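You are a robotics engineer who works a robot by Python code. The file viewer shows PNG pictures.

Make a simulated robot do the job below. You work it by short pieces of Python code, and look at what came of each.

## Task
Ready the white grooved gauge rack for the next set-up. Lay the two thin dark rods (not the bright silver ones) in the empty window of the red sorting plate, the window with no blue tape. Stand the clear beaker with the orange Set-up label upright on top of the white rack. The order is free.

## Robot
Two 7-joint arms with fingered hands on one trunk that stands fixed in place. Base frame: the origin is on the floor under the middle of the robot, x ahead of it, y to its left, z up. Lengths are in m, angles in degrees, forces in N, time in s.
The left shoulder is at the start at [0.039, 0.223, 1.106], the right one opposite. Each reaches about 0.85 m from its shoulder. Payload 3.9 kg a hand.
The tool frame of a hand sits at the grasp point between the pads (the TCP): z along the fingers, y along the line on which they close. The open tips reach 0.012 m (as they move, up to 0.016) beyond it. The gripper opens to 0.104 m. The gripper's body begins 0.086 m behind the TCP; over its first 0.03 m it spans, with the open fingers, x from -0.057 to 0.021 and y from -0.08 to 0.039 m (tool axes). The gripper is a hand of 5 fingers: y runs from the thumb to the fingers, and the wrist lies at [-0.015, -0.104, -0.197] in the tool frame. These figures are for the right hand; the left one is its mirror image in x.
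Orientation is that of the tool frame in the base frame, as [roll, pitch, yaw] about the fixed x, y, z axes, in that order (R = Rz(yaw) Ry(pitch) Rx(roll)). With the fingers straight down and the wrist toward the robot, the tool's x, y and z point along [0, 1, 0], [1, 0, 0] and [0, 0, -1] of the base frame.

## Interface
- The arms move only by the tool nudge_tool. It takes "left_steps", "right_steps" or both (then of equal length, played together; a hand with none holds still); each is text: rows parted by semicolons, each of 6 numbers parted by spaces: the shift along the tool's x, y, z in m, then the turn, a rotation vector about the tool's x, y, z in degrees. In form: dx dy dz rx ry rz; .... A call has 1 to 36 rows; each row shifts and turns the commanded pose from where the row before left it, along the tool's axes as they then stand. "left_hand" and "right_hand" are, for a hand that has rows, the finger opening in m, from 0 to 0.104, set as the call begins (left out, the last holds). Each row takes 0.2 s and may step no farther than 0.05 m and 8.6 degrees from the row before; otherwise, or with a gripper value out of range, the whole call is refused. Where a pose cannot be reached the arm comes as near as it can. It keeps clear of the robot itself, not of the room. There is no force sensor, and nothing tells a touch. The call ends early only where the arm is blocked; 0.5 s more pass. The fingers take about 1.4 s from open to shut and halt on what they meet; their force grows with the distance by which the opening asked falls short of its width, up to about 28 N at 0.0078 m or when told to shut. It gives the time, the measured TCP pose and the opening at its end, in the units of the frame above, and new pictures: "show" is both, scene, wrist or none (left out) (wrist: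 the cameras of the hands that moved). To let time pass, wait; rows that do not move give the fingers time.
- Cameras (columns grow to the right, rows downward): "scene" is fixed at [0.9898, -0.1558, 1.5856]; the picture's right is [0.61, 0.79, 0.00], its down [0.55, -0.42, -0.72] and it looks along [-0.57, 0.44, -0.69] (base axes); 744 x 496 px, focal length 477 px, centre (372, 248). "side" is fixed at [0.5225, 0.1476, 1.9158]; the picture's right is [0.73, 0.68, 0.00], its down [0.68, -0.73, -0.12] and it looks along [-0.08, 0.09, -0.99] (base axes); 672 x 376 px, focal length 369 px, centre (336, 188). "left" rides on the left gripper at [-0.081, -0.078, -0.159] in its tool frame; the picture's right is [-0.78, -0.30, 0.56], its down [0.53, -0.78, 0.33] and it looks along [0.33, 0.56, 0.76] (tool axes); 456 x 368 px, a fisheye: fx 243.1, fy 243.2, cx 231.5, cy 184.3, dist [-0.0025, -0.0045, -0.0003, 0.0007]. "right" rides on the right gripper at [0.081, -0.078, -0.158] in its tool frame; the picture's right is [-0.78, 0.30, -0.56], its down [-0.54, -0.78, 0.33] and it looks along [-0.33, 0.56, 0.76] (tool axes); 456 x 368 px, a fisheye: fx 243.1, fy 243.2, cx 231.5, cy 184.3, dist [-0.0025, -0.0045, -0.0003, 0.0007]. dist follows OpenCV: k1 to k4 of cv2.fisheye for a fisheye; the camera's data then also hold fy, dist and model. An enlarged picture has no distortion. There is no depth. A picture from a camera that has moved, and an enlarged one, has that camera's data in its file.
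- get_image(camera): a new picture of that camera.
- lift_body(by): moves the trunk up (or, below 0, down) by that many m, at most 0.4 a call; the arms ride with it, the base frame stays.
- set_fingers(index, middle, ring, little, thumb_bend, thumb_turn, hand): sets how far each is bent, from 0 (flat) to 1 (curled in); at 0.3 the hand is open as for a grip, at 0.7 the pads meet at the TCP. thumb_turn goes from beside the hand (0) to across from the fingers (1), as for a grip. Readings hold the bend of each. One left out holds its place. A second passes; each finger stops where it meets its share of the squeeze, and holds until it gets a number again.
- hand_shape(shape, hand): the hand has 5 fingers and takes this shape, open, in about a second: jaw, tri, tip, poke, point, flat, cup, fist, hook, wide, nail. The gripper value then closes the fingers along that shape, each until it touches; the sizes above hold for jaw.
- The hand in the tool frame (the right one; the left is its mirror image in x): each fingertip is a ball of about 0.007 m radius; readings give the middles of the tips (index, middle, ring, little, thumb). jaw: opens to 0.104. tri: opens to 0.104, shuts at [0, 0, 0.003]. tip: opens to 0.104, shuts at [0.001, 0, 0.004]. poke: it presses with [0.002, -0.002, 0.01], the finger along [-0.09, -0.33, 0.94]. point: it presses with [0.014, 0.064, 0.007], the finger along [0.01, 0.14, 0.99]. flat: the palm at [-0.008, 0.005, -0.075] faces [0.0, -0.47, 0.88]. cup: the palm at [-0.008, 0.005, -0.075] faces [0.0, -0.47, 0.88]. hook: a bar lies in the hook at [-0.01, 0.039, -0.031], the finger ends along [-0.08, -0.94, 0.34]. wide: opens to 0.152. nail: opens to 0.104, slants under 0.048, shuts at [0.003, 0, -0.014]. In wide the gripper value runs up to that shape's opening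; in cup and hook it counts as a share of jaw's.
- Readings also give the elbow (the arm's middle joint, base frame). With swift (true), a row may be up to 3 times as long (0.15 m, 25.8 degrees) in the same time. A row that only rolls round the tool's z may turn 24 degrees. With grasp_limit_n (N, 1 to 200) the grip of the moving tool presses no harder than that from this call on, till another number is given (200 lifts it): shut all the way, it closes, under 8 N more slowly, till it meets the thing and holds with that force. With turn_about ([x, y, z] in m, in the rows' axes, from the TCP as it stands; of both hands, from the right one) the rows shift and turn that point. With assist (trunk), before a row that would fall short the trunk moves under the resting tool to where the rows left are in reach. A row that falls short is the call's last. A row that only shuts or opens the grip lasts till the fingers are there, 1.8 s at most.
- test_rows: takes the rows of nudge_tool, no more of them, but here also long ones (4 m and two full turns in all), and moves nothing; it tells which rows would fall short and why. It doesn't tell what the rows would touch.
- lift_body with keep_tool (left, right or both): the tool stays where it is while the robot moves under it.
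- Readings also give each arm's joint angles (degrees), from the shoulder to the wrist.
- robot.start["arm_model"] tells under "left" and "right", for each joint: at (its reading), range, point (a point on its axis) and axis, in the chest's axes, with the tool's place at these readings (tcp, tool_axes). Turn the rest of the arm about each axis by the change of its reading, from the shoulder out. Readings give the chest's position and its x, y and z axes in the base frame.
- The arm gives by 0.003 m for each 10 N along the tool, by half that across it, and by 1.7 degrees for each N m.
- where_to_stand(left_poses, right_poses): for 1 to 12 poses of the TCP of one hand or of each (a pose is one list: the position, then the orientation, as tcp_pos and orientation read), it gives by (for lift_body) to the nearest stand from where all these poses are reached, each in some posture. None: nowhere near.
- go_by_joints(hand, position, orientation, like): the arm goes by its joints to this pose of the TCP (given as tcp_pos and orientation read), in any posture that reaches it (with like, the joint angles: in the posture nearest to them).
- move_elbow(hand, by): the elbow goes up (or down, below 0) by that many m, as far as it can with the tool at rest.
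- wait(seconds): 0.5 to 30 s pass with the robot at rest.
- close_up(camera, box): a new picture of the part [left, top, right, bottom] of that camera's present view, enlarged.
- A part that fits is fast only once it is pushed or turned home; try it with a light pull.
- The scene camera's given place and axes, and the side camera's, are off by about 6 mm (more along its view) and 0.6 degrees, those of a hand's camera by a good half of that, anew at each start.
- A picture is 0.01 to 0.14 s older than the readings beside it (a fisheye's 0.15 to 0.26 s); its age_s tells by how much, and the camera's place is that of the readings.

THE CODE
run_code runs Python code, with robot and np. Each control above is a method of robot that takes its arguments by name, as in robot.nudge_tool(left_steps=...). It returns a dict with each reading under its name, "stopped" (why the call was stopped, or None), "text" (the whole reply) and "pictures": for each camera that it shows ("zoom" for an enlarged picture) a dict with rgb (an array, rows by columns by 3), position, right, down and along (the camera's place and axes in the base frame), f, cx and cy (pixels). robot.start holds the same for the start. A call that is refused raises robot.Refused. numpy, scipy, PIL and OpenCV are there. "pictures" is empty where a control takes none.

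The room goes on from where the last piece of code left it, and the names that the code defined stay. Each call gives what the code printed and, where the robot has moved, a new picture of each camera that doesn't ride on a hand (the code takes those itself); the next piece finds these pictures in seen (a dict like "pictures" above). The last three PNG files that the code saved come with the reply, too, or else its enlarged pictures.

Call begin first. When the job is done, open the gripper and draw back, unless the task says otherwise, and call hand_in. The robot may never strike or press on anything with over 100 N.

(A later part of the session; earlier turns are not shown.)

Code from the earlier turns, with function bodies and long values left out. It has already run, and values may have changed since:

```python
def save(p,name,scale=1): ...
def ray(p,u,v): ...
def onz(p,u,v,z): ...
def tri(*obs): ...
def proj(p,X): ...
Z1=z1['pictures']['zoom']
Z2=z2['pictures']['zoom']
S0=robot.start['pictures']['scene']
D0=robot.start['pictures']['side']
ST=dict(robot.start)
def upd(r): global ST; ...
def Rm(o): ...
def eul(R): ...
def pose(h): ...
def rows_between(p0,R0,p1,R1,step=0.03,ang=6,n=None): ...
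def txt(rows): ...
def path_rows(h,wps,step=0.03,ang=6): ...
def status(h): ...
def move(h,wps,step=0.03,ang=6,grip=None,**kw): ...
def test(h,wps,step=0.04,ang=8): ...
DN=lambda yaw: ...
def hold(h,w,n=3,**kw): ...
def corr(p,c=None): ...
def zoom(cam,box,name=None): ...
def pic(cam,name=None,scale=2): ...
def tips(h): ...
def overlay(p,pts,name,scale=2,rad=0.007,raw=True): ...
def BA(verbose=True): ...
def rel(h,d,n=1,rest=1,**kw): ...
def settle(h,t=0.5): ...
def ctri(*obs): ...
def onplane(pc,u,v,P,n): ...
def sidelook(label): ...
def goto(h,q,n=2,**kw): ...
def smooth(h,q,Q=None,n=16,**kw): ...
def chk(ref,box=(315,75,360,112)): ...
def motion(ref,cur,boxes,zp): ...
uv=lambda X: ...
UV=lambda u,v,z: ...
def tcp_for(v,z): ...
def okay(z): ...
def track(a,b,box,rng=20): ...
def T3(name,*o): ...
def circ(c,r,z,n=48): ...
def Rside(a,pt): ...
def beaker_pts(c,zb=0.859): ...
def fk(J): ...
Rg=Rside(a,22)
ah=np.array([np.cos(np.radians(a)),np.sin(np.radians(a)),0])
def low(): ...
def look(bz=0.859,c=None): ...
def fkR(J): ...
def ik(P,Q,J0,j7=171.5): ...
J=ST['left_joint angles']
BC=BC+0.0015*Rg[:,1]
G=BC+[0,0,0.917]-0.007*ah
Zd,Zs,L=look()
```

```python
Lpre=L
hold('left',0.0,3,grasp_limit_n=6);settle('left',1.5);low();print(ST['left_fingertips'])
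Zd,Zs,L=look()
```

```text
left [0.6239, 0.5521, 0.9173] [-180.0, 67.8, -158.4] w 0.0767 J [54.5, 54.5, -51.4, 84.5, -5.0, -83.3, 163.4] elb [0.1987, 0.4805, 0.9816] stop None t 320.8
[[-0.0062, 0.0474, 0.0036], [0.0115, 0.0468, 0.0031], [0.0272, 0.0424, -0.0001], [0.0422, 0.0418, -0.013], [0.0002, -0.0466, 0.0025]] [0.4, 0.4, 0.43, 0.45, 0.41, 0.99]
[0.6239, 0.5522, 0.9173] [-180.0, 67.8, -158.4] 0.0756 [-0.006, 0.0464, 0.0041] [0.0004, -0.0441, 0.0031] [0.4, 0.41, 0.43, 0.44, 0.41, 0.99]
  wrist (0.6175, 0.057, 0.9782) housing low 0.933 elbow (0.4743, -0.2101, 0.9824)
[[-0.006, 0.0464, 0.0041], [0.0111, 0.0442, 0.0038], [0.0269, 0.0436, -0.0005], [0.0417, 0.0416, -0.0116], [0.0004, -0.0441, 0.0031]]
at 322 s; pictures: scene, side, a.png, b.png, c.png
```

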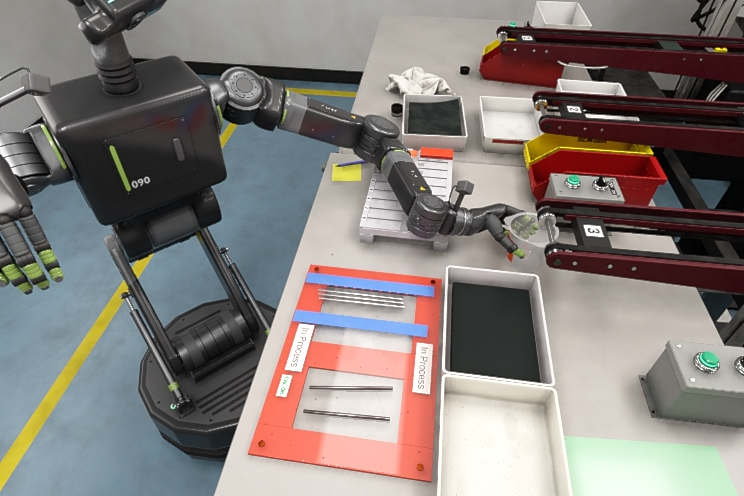

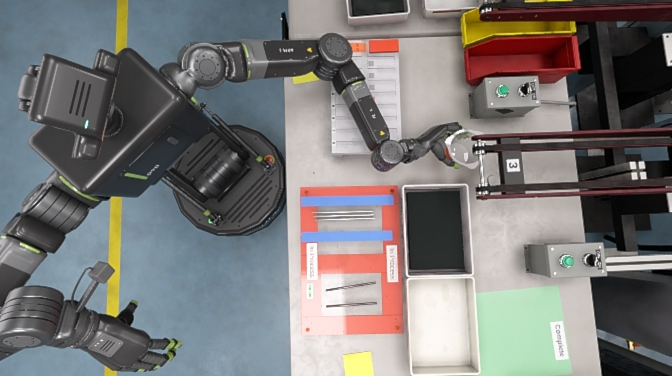

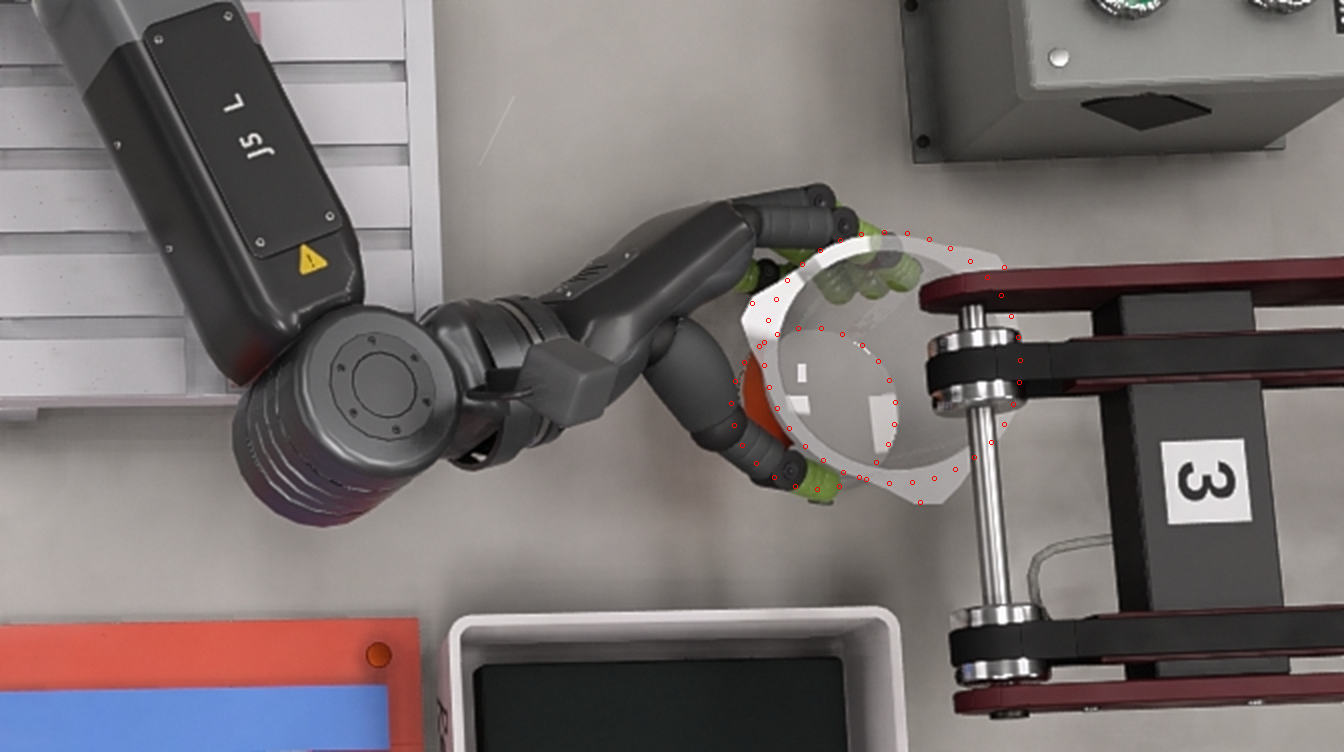

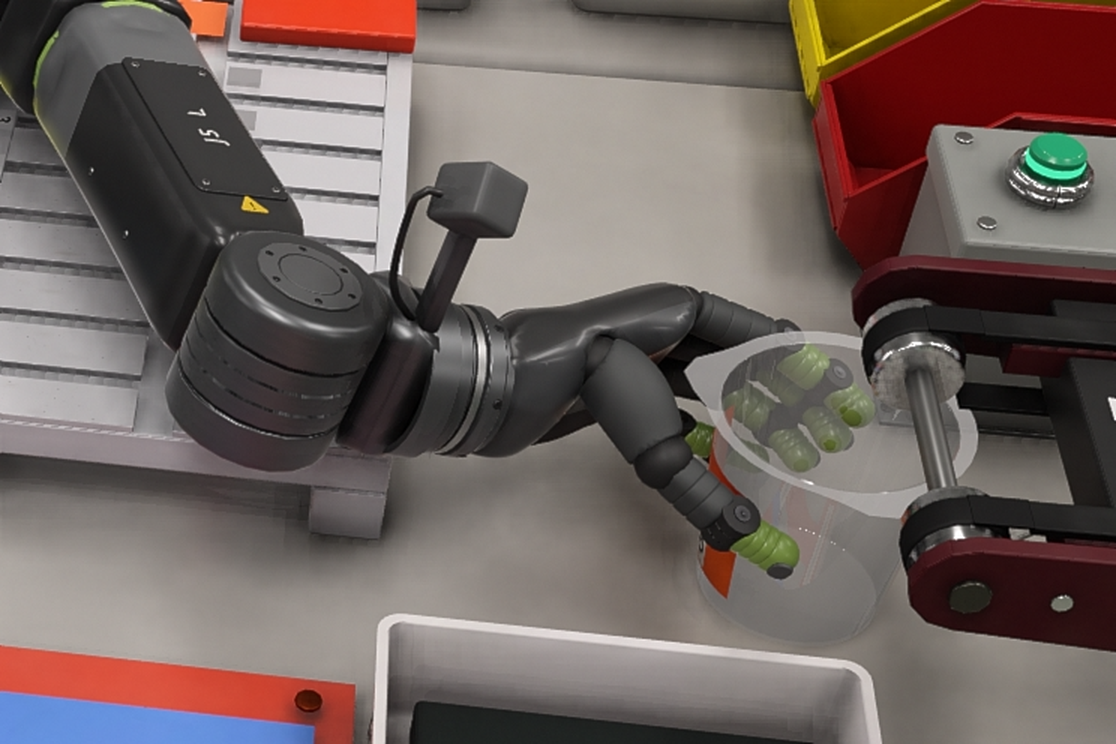

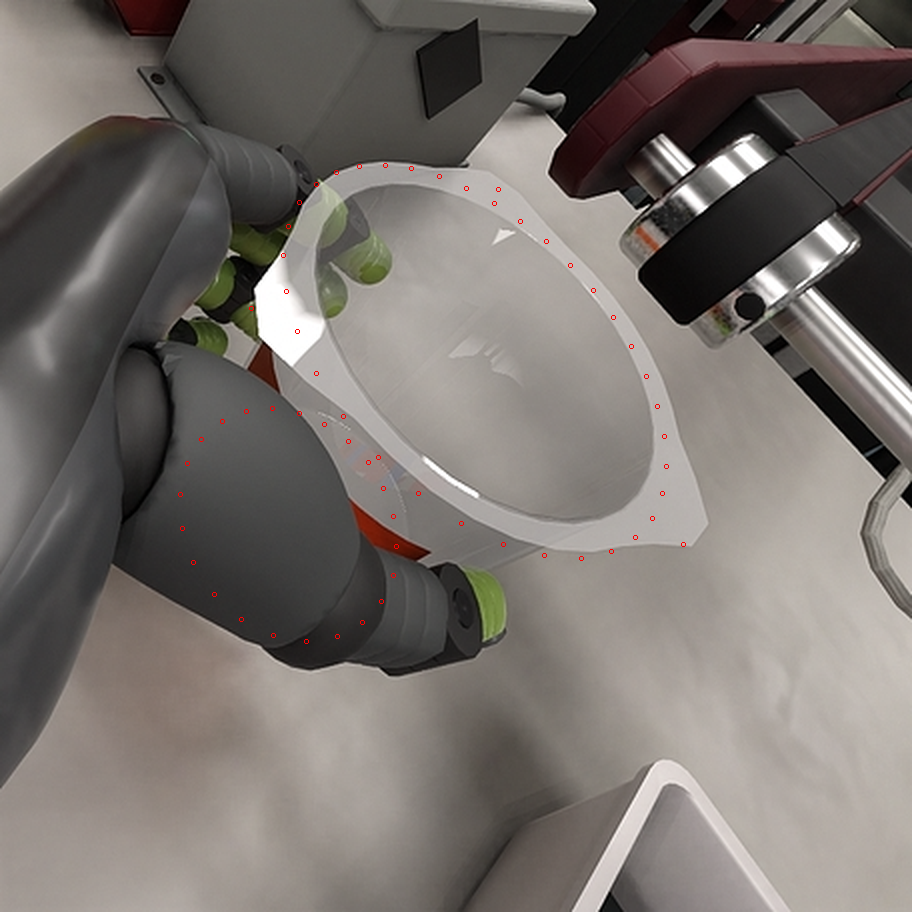

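```python
P0,R0g=pose('left');Lg=L
bk_t=R0g.T@(BC+[0,0,0.859]-P0);print(bk_t)
r=upd(robot.move_elbow(hand='left',by=0.025));low()
smooth('left',P0+[0,0,0.008],R0g,n=3);settle('left');low()
def look():
    p,R=pose('left');c=p+R@bk_t
    a=proj(corr(D0),c+[0,0,0.05]);Zd=zoom('side',[int(a[0]-80),int(a[1]-50),int(a[0]+50),int(a[1]+50)]);overlay(Zd,beaker_pts(c,c[2]),'a.png',scale=2,rad=0,raw=False)
    a=proj(corr(S0),c+[0,0,0.05]);Zs=zoom('scene',[int(a[0]-110),int(a[1]-70),int(a[0]+70),int(a[1]+60)]);overlay(Zs,beaker_pts(c,c[2]),'b.png',scale=2,rad=0,raw=False)
    L=zoom('left',[150,110,350,340]);overlay(L,beaker_pts(c,c[2]),'c.png',scale=2,rad=0,raw=False)
    print('base',uv(c),'spouts',track(Lg,L,(330,245,362,280)),track(Lg,L,(122,130,160,185)))
    return Zd,Zs,L
Zd,Zs,L=look()
```

```text
[0.05190362 0.00018229 0.02711187]
  wrist (0.619, 0.0573, 0.9783) housing low 0.933 elbow (0.4821, -0.2121, 1.0022)
left [0.6246, 0.5523, 0.9257] [-179.3, 67.4, -157.7] w 0.0753 J [57.9, 55.9, -55.6, 84.8, -2.0, -83.8, 164.3] elb [0.2049, 0.4845, 0.996] stop None t 323.9
[0.6248, 0.5523, 0.9257] [-179.3, 67.4, -157.7] 0.0767 [-0.006, 0.0464, 0.0041] [-0.0004, -0.0454, 0.0028] [0.4, 0.41, 0.43, 0.44, 0.41, 0.99]
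  wrist (0.6198, 0.0565, 0.9877) housing low 0.943 elbow (0.4798, -0.2123, 0.9958)
base (0.8382, 0.0294, 0.8674) spouts [-1.3   2.76  0.97] [-0.16 -0.36  0.94]
at 324 s; pictures: scene, side, a.png, b.png, c.png
```

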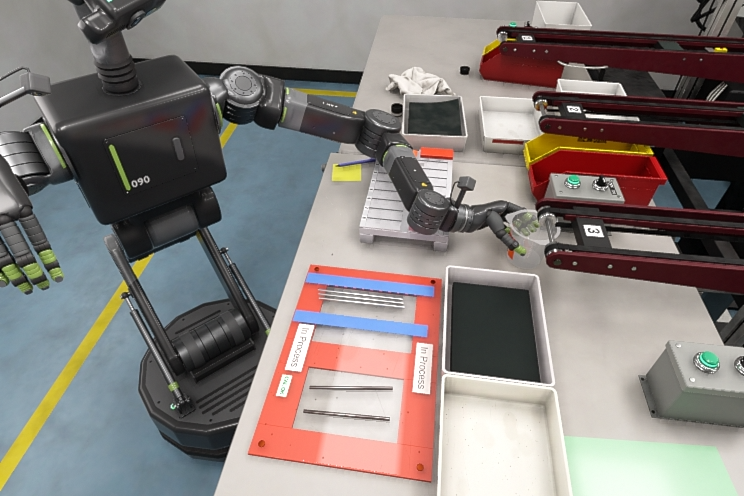

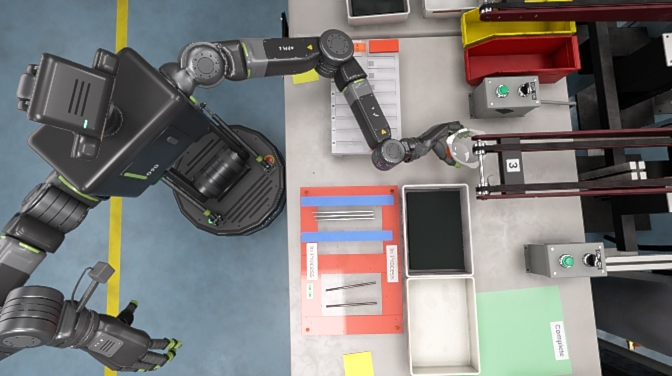

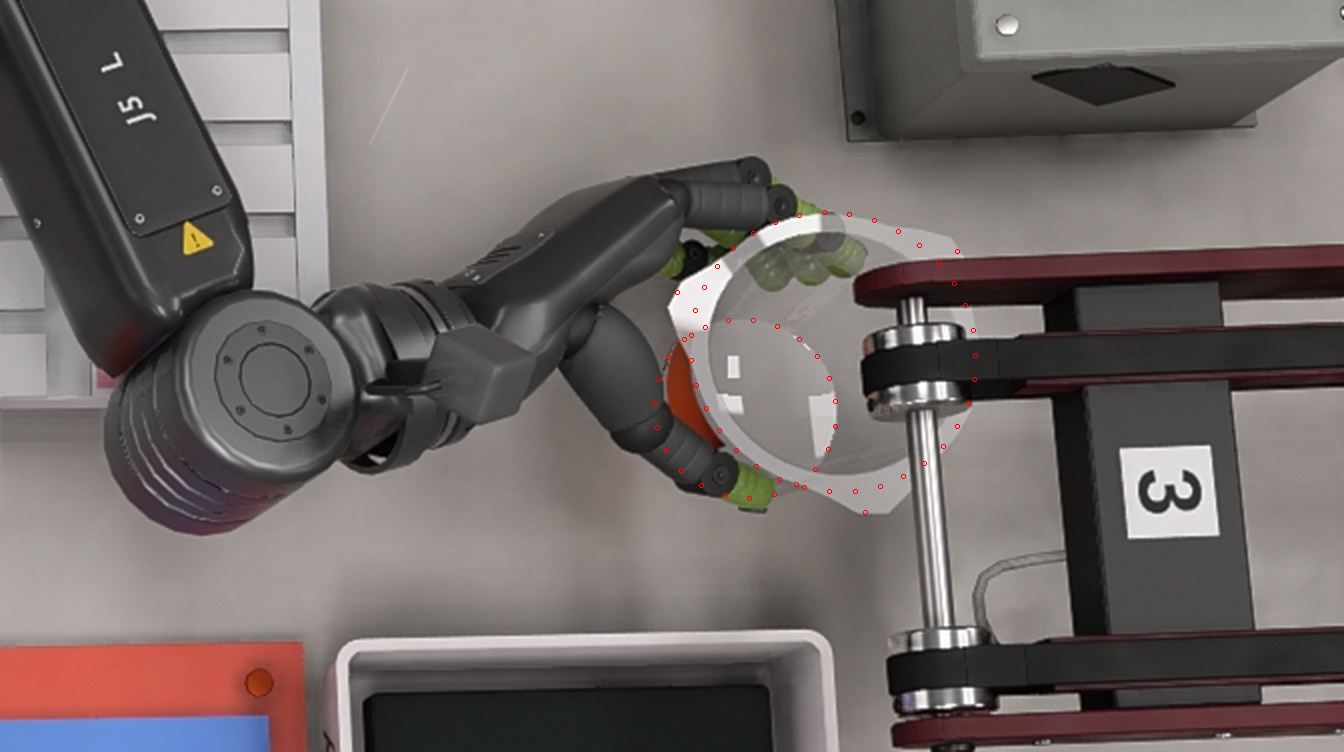

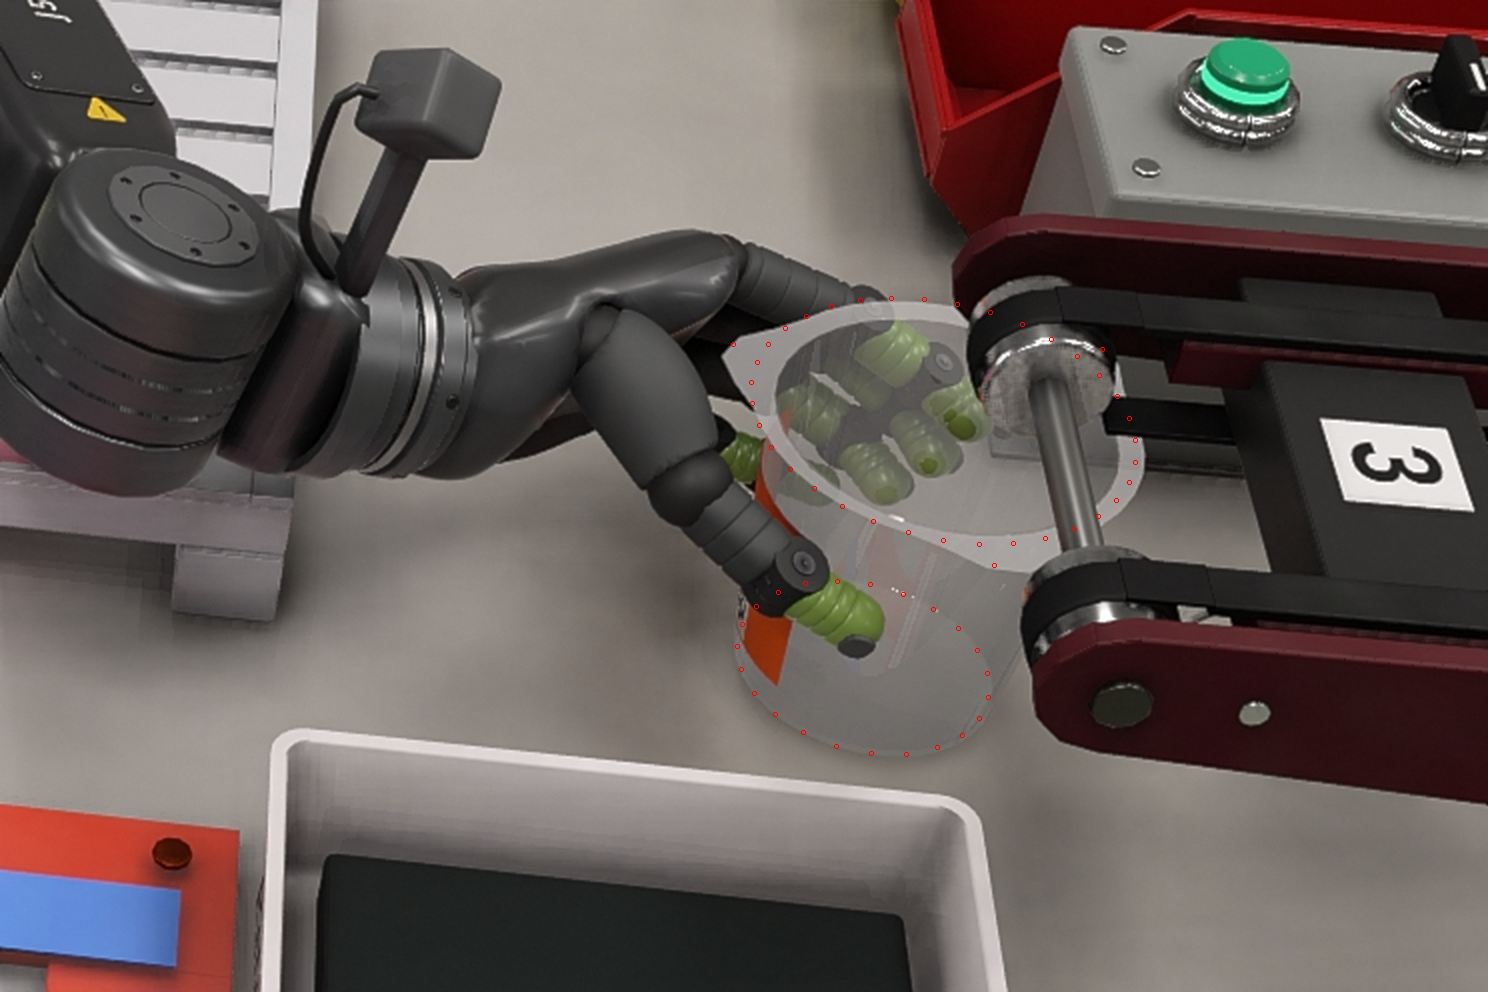

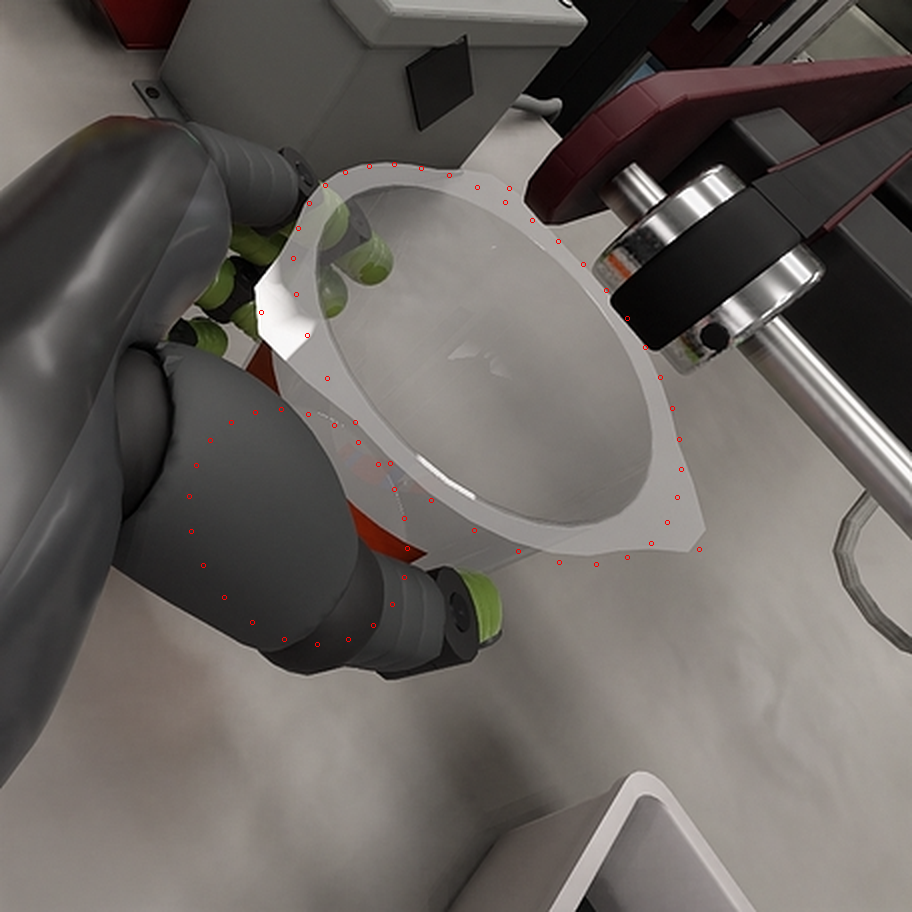

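```python
move('left',[(P0-0.04*ah+[0,0,0.011],R0g),(P0-0.066*ah+[0,0,0.017],R0g),(P0-0.085*ah+[0,0,0.03],R0g)],step=0.007);settle('left');low()
Zd,Zs,L=look()
```

```text
STOPPED clock: 326.4
left_tcp_pos: [0.5828, 0.5356, 0.9337]
left_orientation: [179.9, 68.1, -158.2]
left_width: 0.0768
left_shape: jaw
left_bend: [0.4, 0.41, 0.43, 0.44, 0.41, 0.99]
left_fingertips: [[-0.006, 0.0464, 0.0041], [0.0111, 0.0442, 0.0038], [0.0269, 0.0436, -0.0005], [0.0417, 0.0416, -0.0116], [-0.0004, -0.0454, 0.0028]]
left_joint angles: [45.2, 57.4, -41.3, 97.3, -6.7, -90.2, 160.4]
left_elbow: [0.1706, 0.4926, 0.9719]
right_tcp_pos: [0.3841, -0.2263, 1.1572]
right_orientation: [-179.9, 0.0, 90.0]
right_width: 0.1036
right_shape: jaw
right_bend: [0.3, 0.3, 0.3, 0.3, 0.3, 0.97]
right_fingertips: [[0.0063, 0.0571, 0.0037], [-0.011, 0.0587, 0.0035], [-0.0285, 0.0589, -0.0001], [-0.0433, 0.0572, -0.0189], [-0.001, -0.059, 0.0022]]
right_joint angles: [143.2, 59.4, -91.3, 120.5, -81.5, 93.9, -118.8]
right_elbow: [0.1618, -0.4929, 1.2422]
left joints allow a turn about the tool's z of: [150.0, -230.0]
trunk travel left (down, up): [-0.225, 0.166]
chest position: [0.0006, -0.0012, 1.1083]
chest axes: [[0.9949, 0.0001, -0.1011], [0.0001, 1.0, 0.0012], [0.1011, -0.0012, 0.9949]]
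stopped in row 9 (left hand): the arm was blocked; the commanded pose is now the measured one
left [0.5828, 0.5356, 0.9337] [179.9, 68.1, -158.2] w 0.0768 J [45.2, 57.4, -41.3, 97.3, -6.7, -90.2, 160.4] elb [0.1706, 0.4926, 0.9719] stop stopped in row 9 (left hand): the arm was blocked; the commanded pose is now the measured one t 326.4
[0.5831, 0.5355, 0.9334] [179.9, 68.1, -158.2] 0.0768 [-0.006, 0.0464, 0.0041] [-0.0004, -0.0454, 0.0028] [0.4, 0.41, 0.43, 0.44, 0.41, 0.99]
  wrist (0.5766, 0.041, 0.9921) housing low 0.947 elbow (0.4602, -0.2381, 0.9712)
base (0.7971, 0.013, 0.8751) spouts [-0.39  1.67  0.95] [ 1.18 -0.13  0.97]
at 327 s; pictures: scene, side, a.png, b.png, c.png
```

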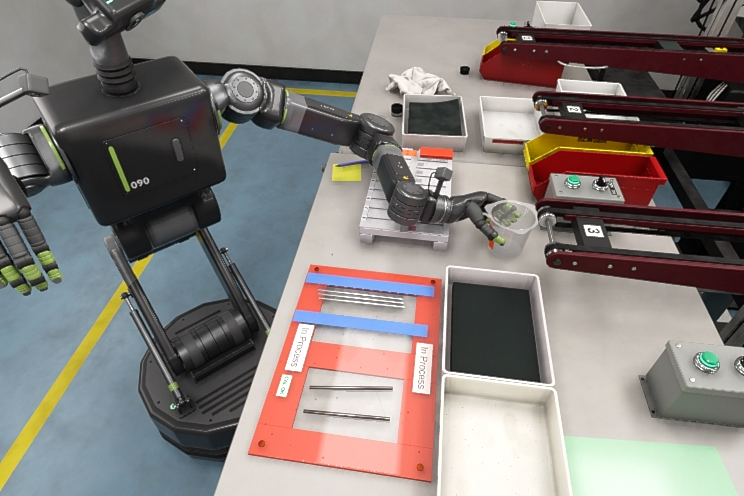

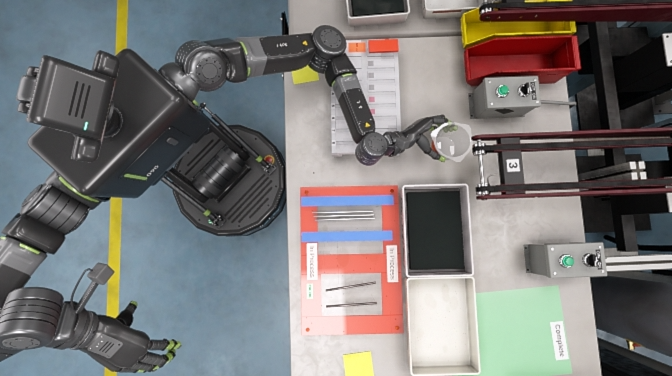

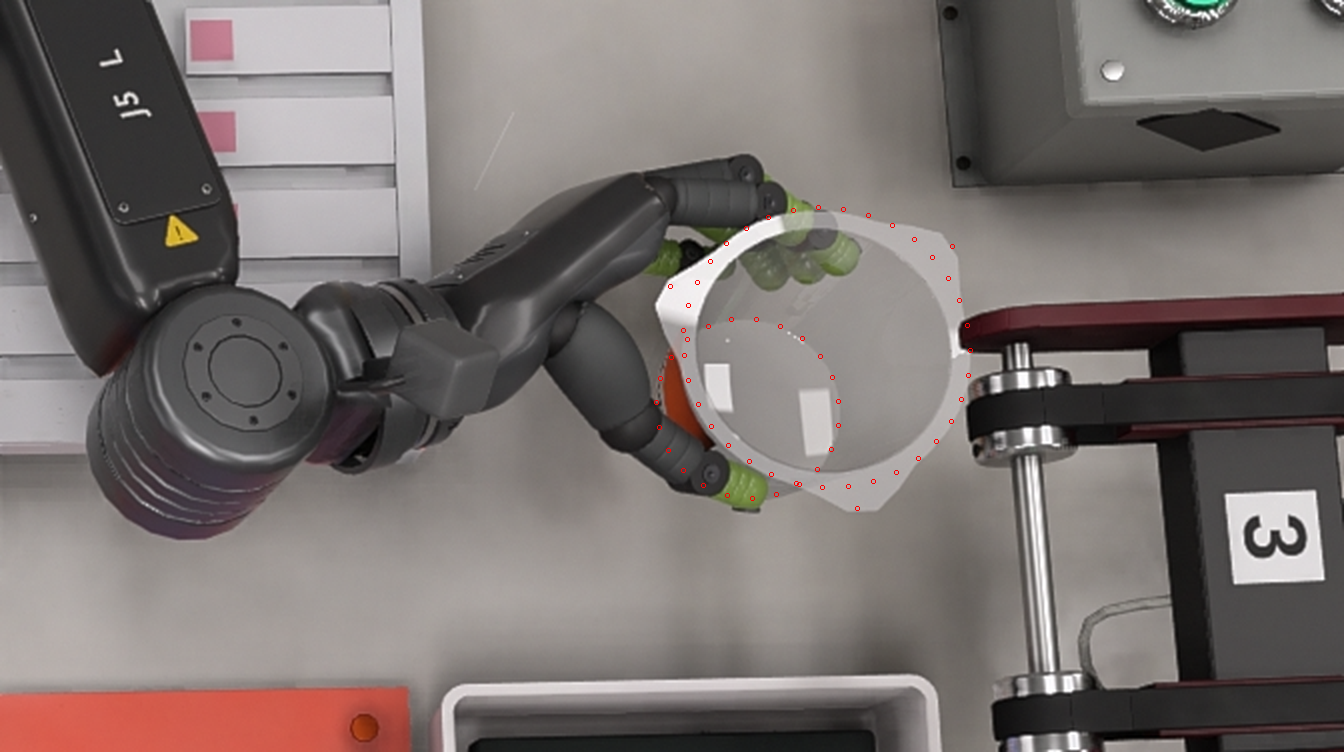

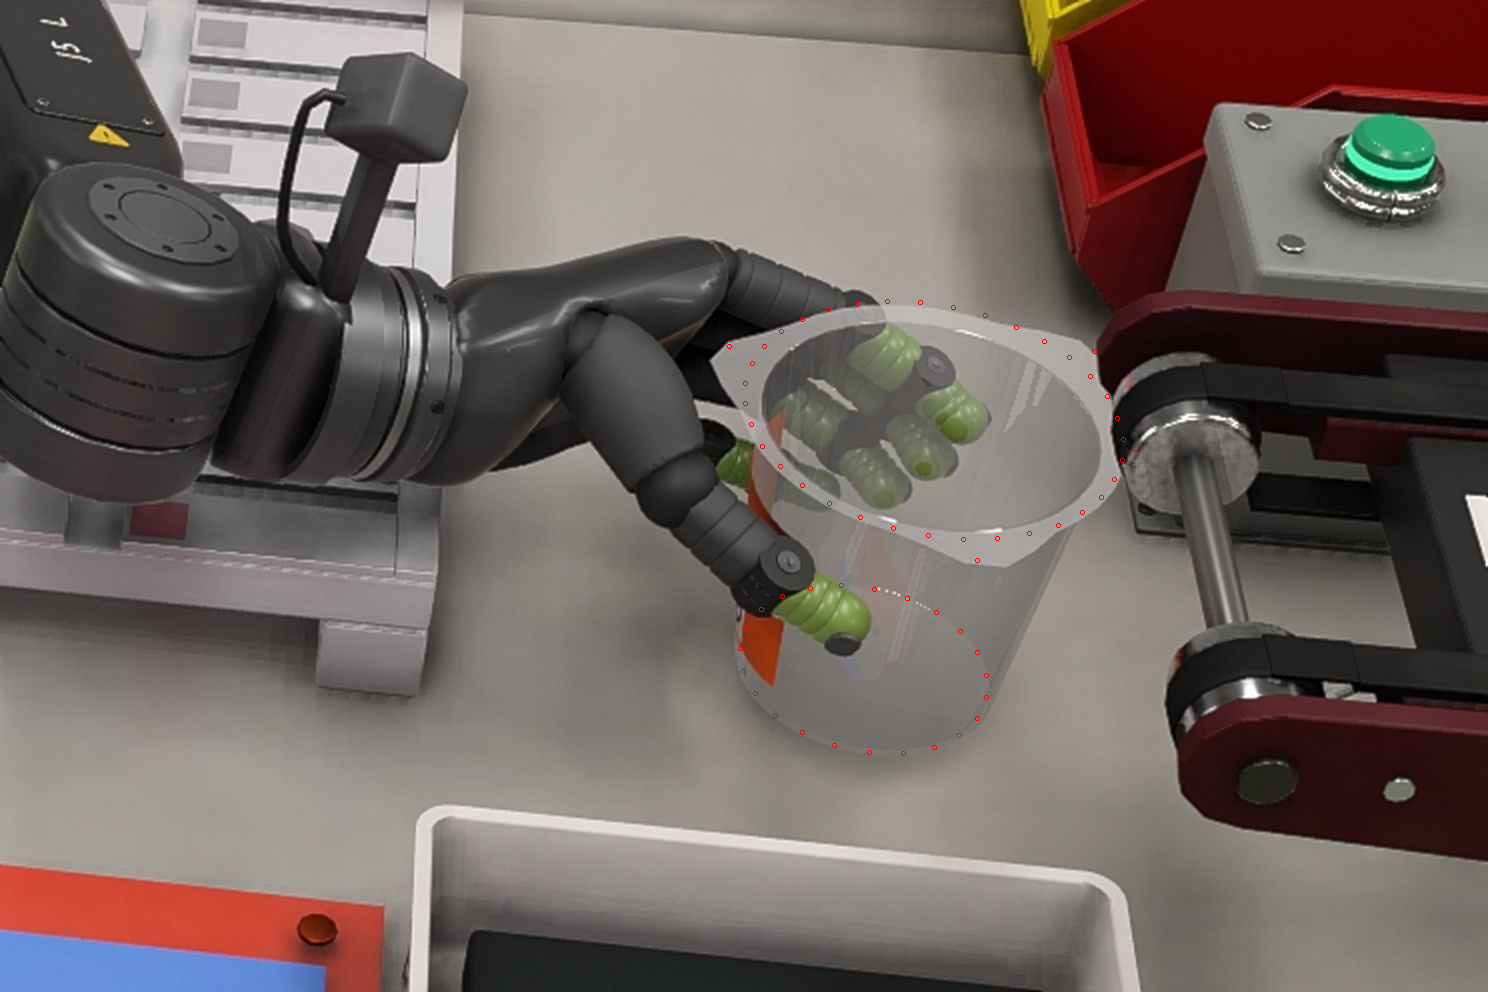

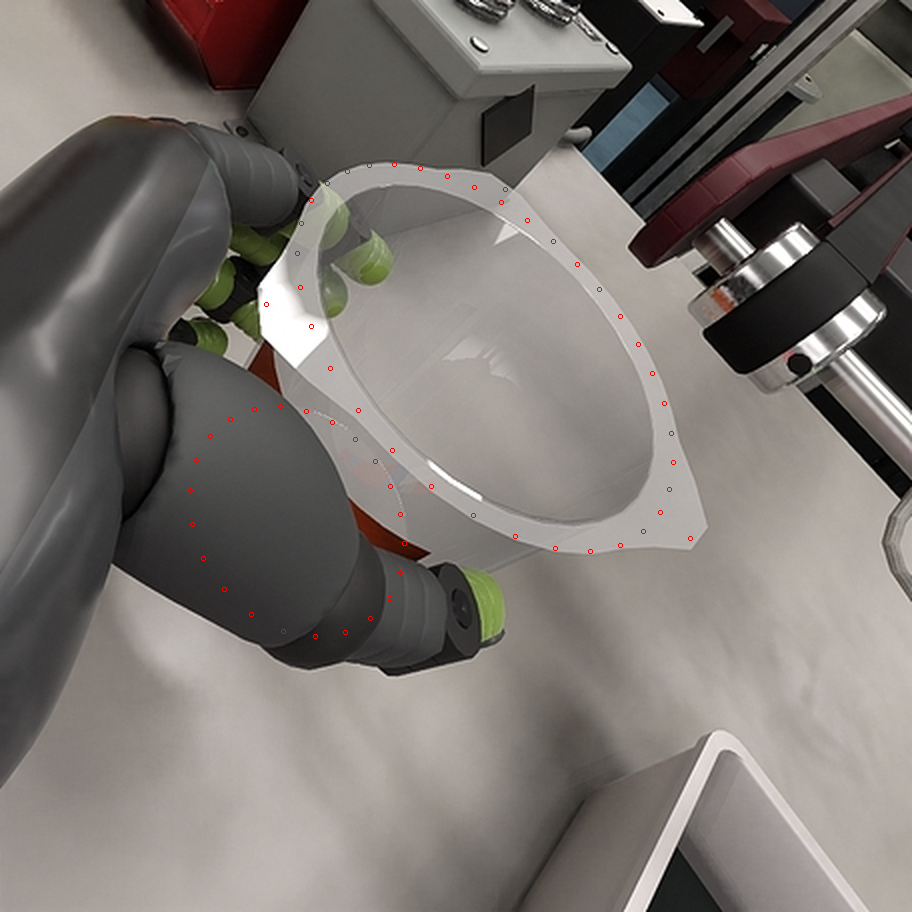

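```python
Ze=zoom('scene',[320,95,470,215],'a.png')
r=upd(robot.move_elbow(hand='left',by=0.045));status('left');low()
Zr=zoom('scene',[330,130,480,260],'b.png')
for n,b in[('NL leg',(190,385,262,440)),('NR leg',(470,415,545,470)),('red block',(500,55,565,120)),('pen',(95,120,160,150)),('note',(85,170,130,205))]:
    print(n,track(Z1,Zr,b,30))
Zr2=zoom('side',[300,30,420,170],'c.png')
for n,b in[('NL',(250,315,300,350)),('NR',(420,310,460,345)),('red',(400,15,450,70))]:
    print(n,track(Z2,Zr2,b,30))
```

```text
left [0.5825, 0.5364, 0.9305] [179.6, 68.1, -158.6] w 0.0768 J [57.5, 62.6, -59.7, 97.4, 0.3, -90.7, 169.0] elb [0.177, 0.5069, 1.0107] stop None t 327.9
  wrist (0.5769, 0.0396, 0.991) housing low 0.946 elbow (0.4749, -0.2452, 1.01)
NL leg [-0.46 -0.15  0.96]
NR leg [-0.82 -0.84  0.92]
red block [-1.79 -0.72  0.97]
pen [0.04 0.02 0.99]
note [-0.05  0.05  0.99]
NL [-0.21 -0.11  0.95]
NR [-25.39 -13.33   0.53]
red [-1.08 -0.25  0.97]
at 328 s; pictures: scene, side, a.png, b.png, c.png
```

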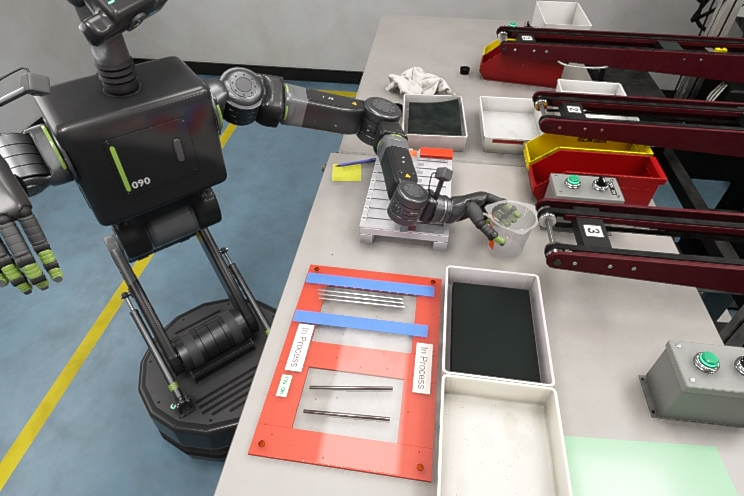

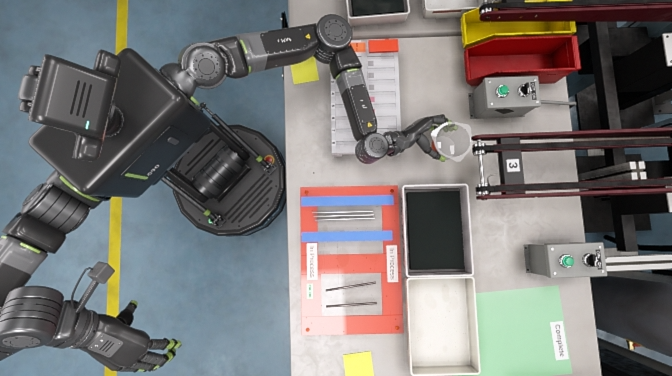

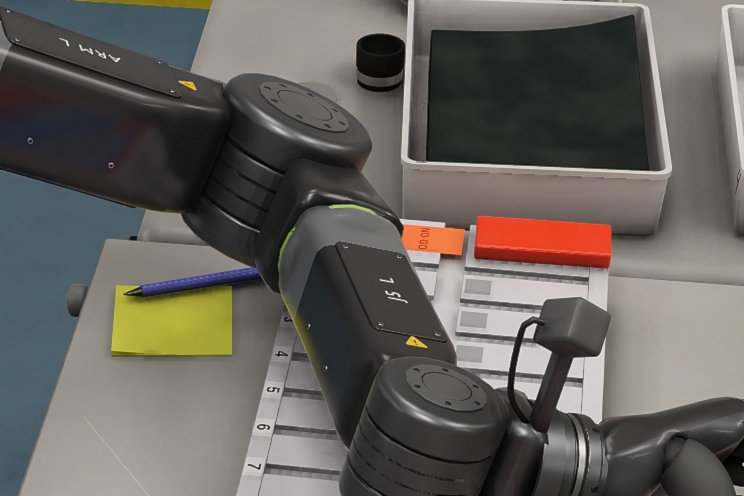

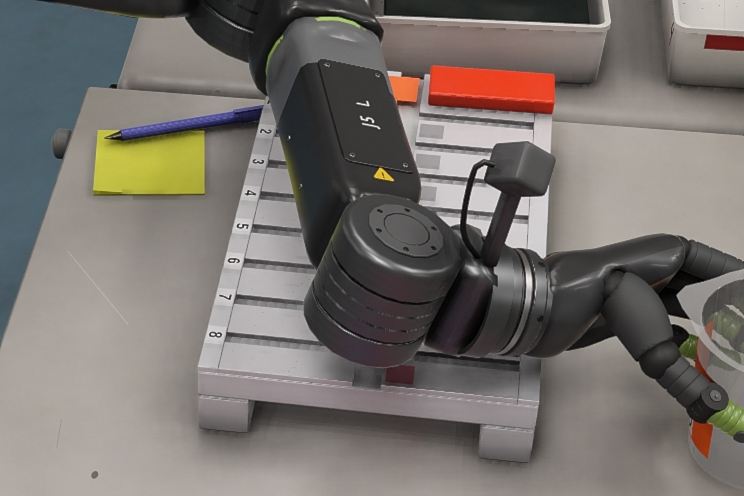

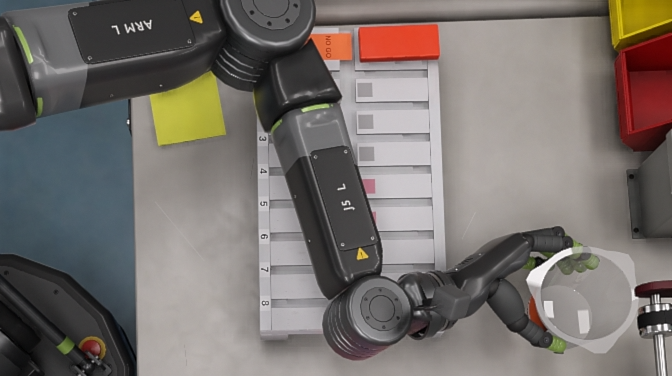

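```python
settle('left');low()
p,R=pose('left')
move('left',[(p-0.032*ah+[0,0,0.008],R0g)],step=0.017);low()
settle('left');low()
Zd,Zs,L=look()
```

```text
[0.5825, 0.5363, 0.9302] [179.8, 68.0, -158.3] 0.0768 [-0.006, 0.0464, 0.0041] [-0.0004, -0.0454, 0.0028] [0.4, 0.41, 0.43, 0.44, 0.41, 0.99]
  wrist (0.5768, 0.0394, 0.991) housing low 0.946 elbow (0.4748, -0.2454, 1.0098)
left [0.5511, 0.5239, 0.9388] [-179.5, 67.8, -157.9] w 0.0768 J [49.7, 64.7, -51.2, 105.7, -0.9, -95.2, 167.1] elb [0.157, 0.515, 1.0038] stop None t 329.2
  wrist (0.5466, 0.0276, 1.002) housing low 0.957 elbow (0.464, -0.264, 1.0045)
[0.5509, 0.5236, 0.9386] [-179.7, 68.0, -158.1] 0.0768 [-0.006, 0.0464, 0.0041] [-0.0004, -0.0454, 0.0028] [0.4, 0.41, 0.43, 0.44, 0.41, 0.99]
  wrist (0.5465, 0.0277, 1.0013) housing low 0.957 elbow (0.4641, -0.264, 1.0044)
base (0.7653, -0.0004, 0.8803) spouts [-0.36  1.72  0.93] [ 1.32 -0.16  0.97]
at 330 s; pictures: scene, side, a.png, b.png, c.png
```

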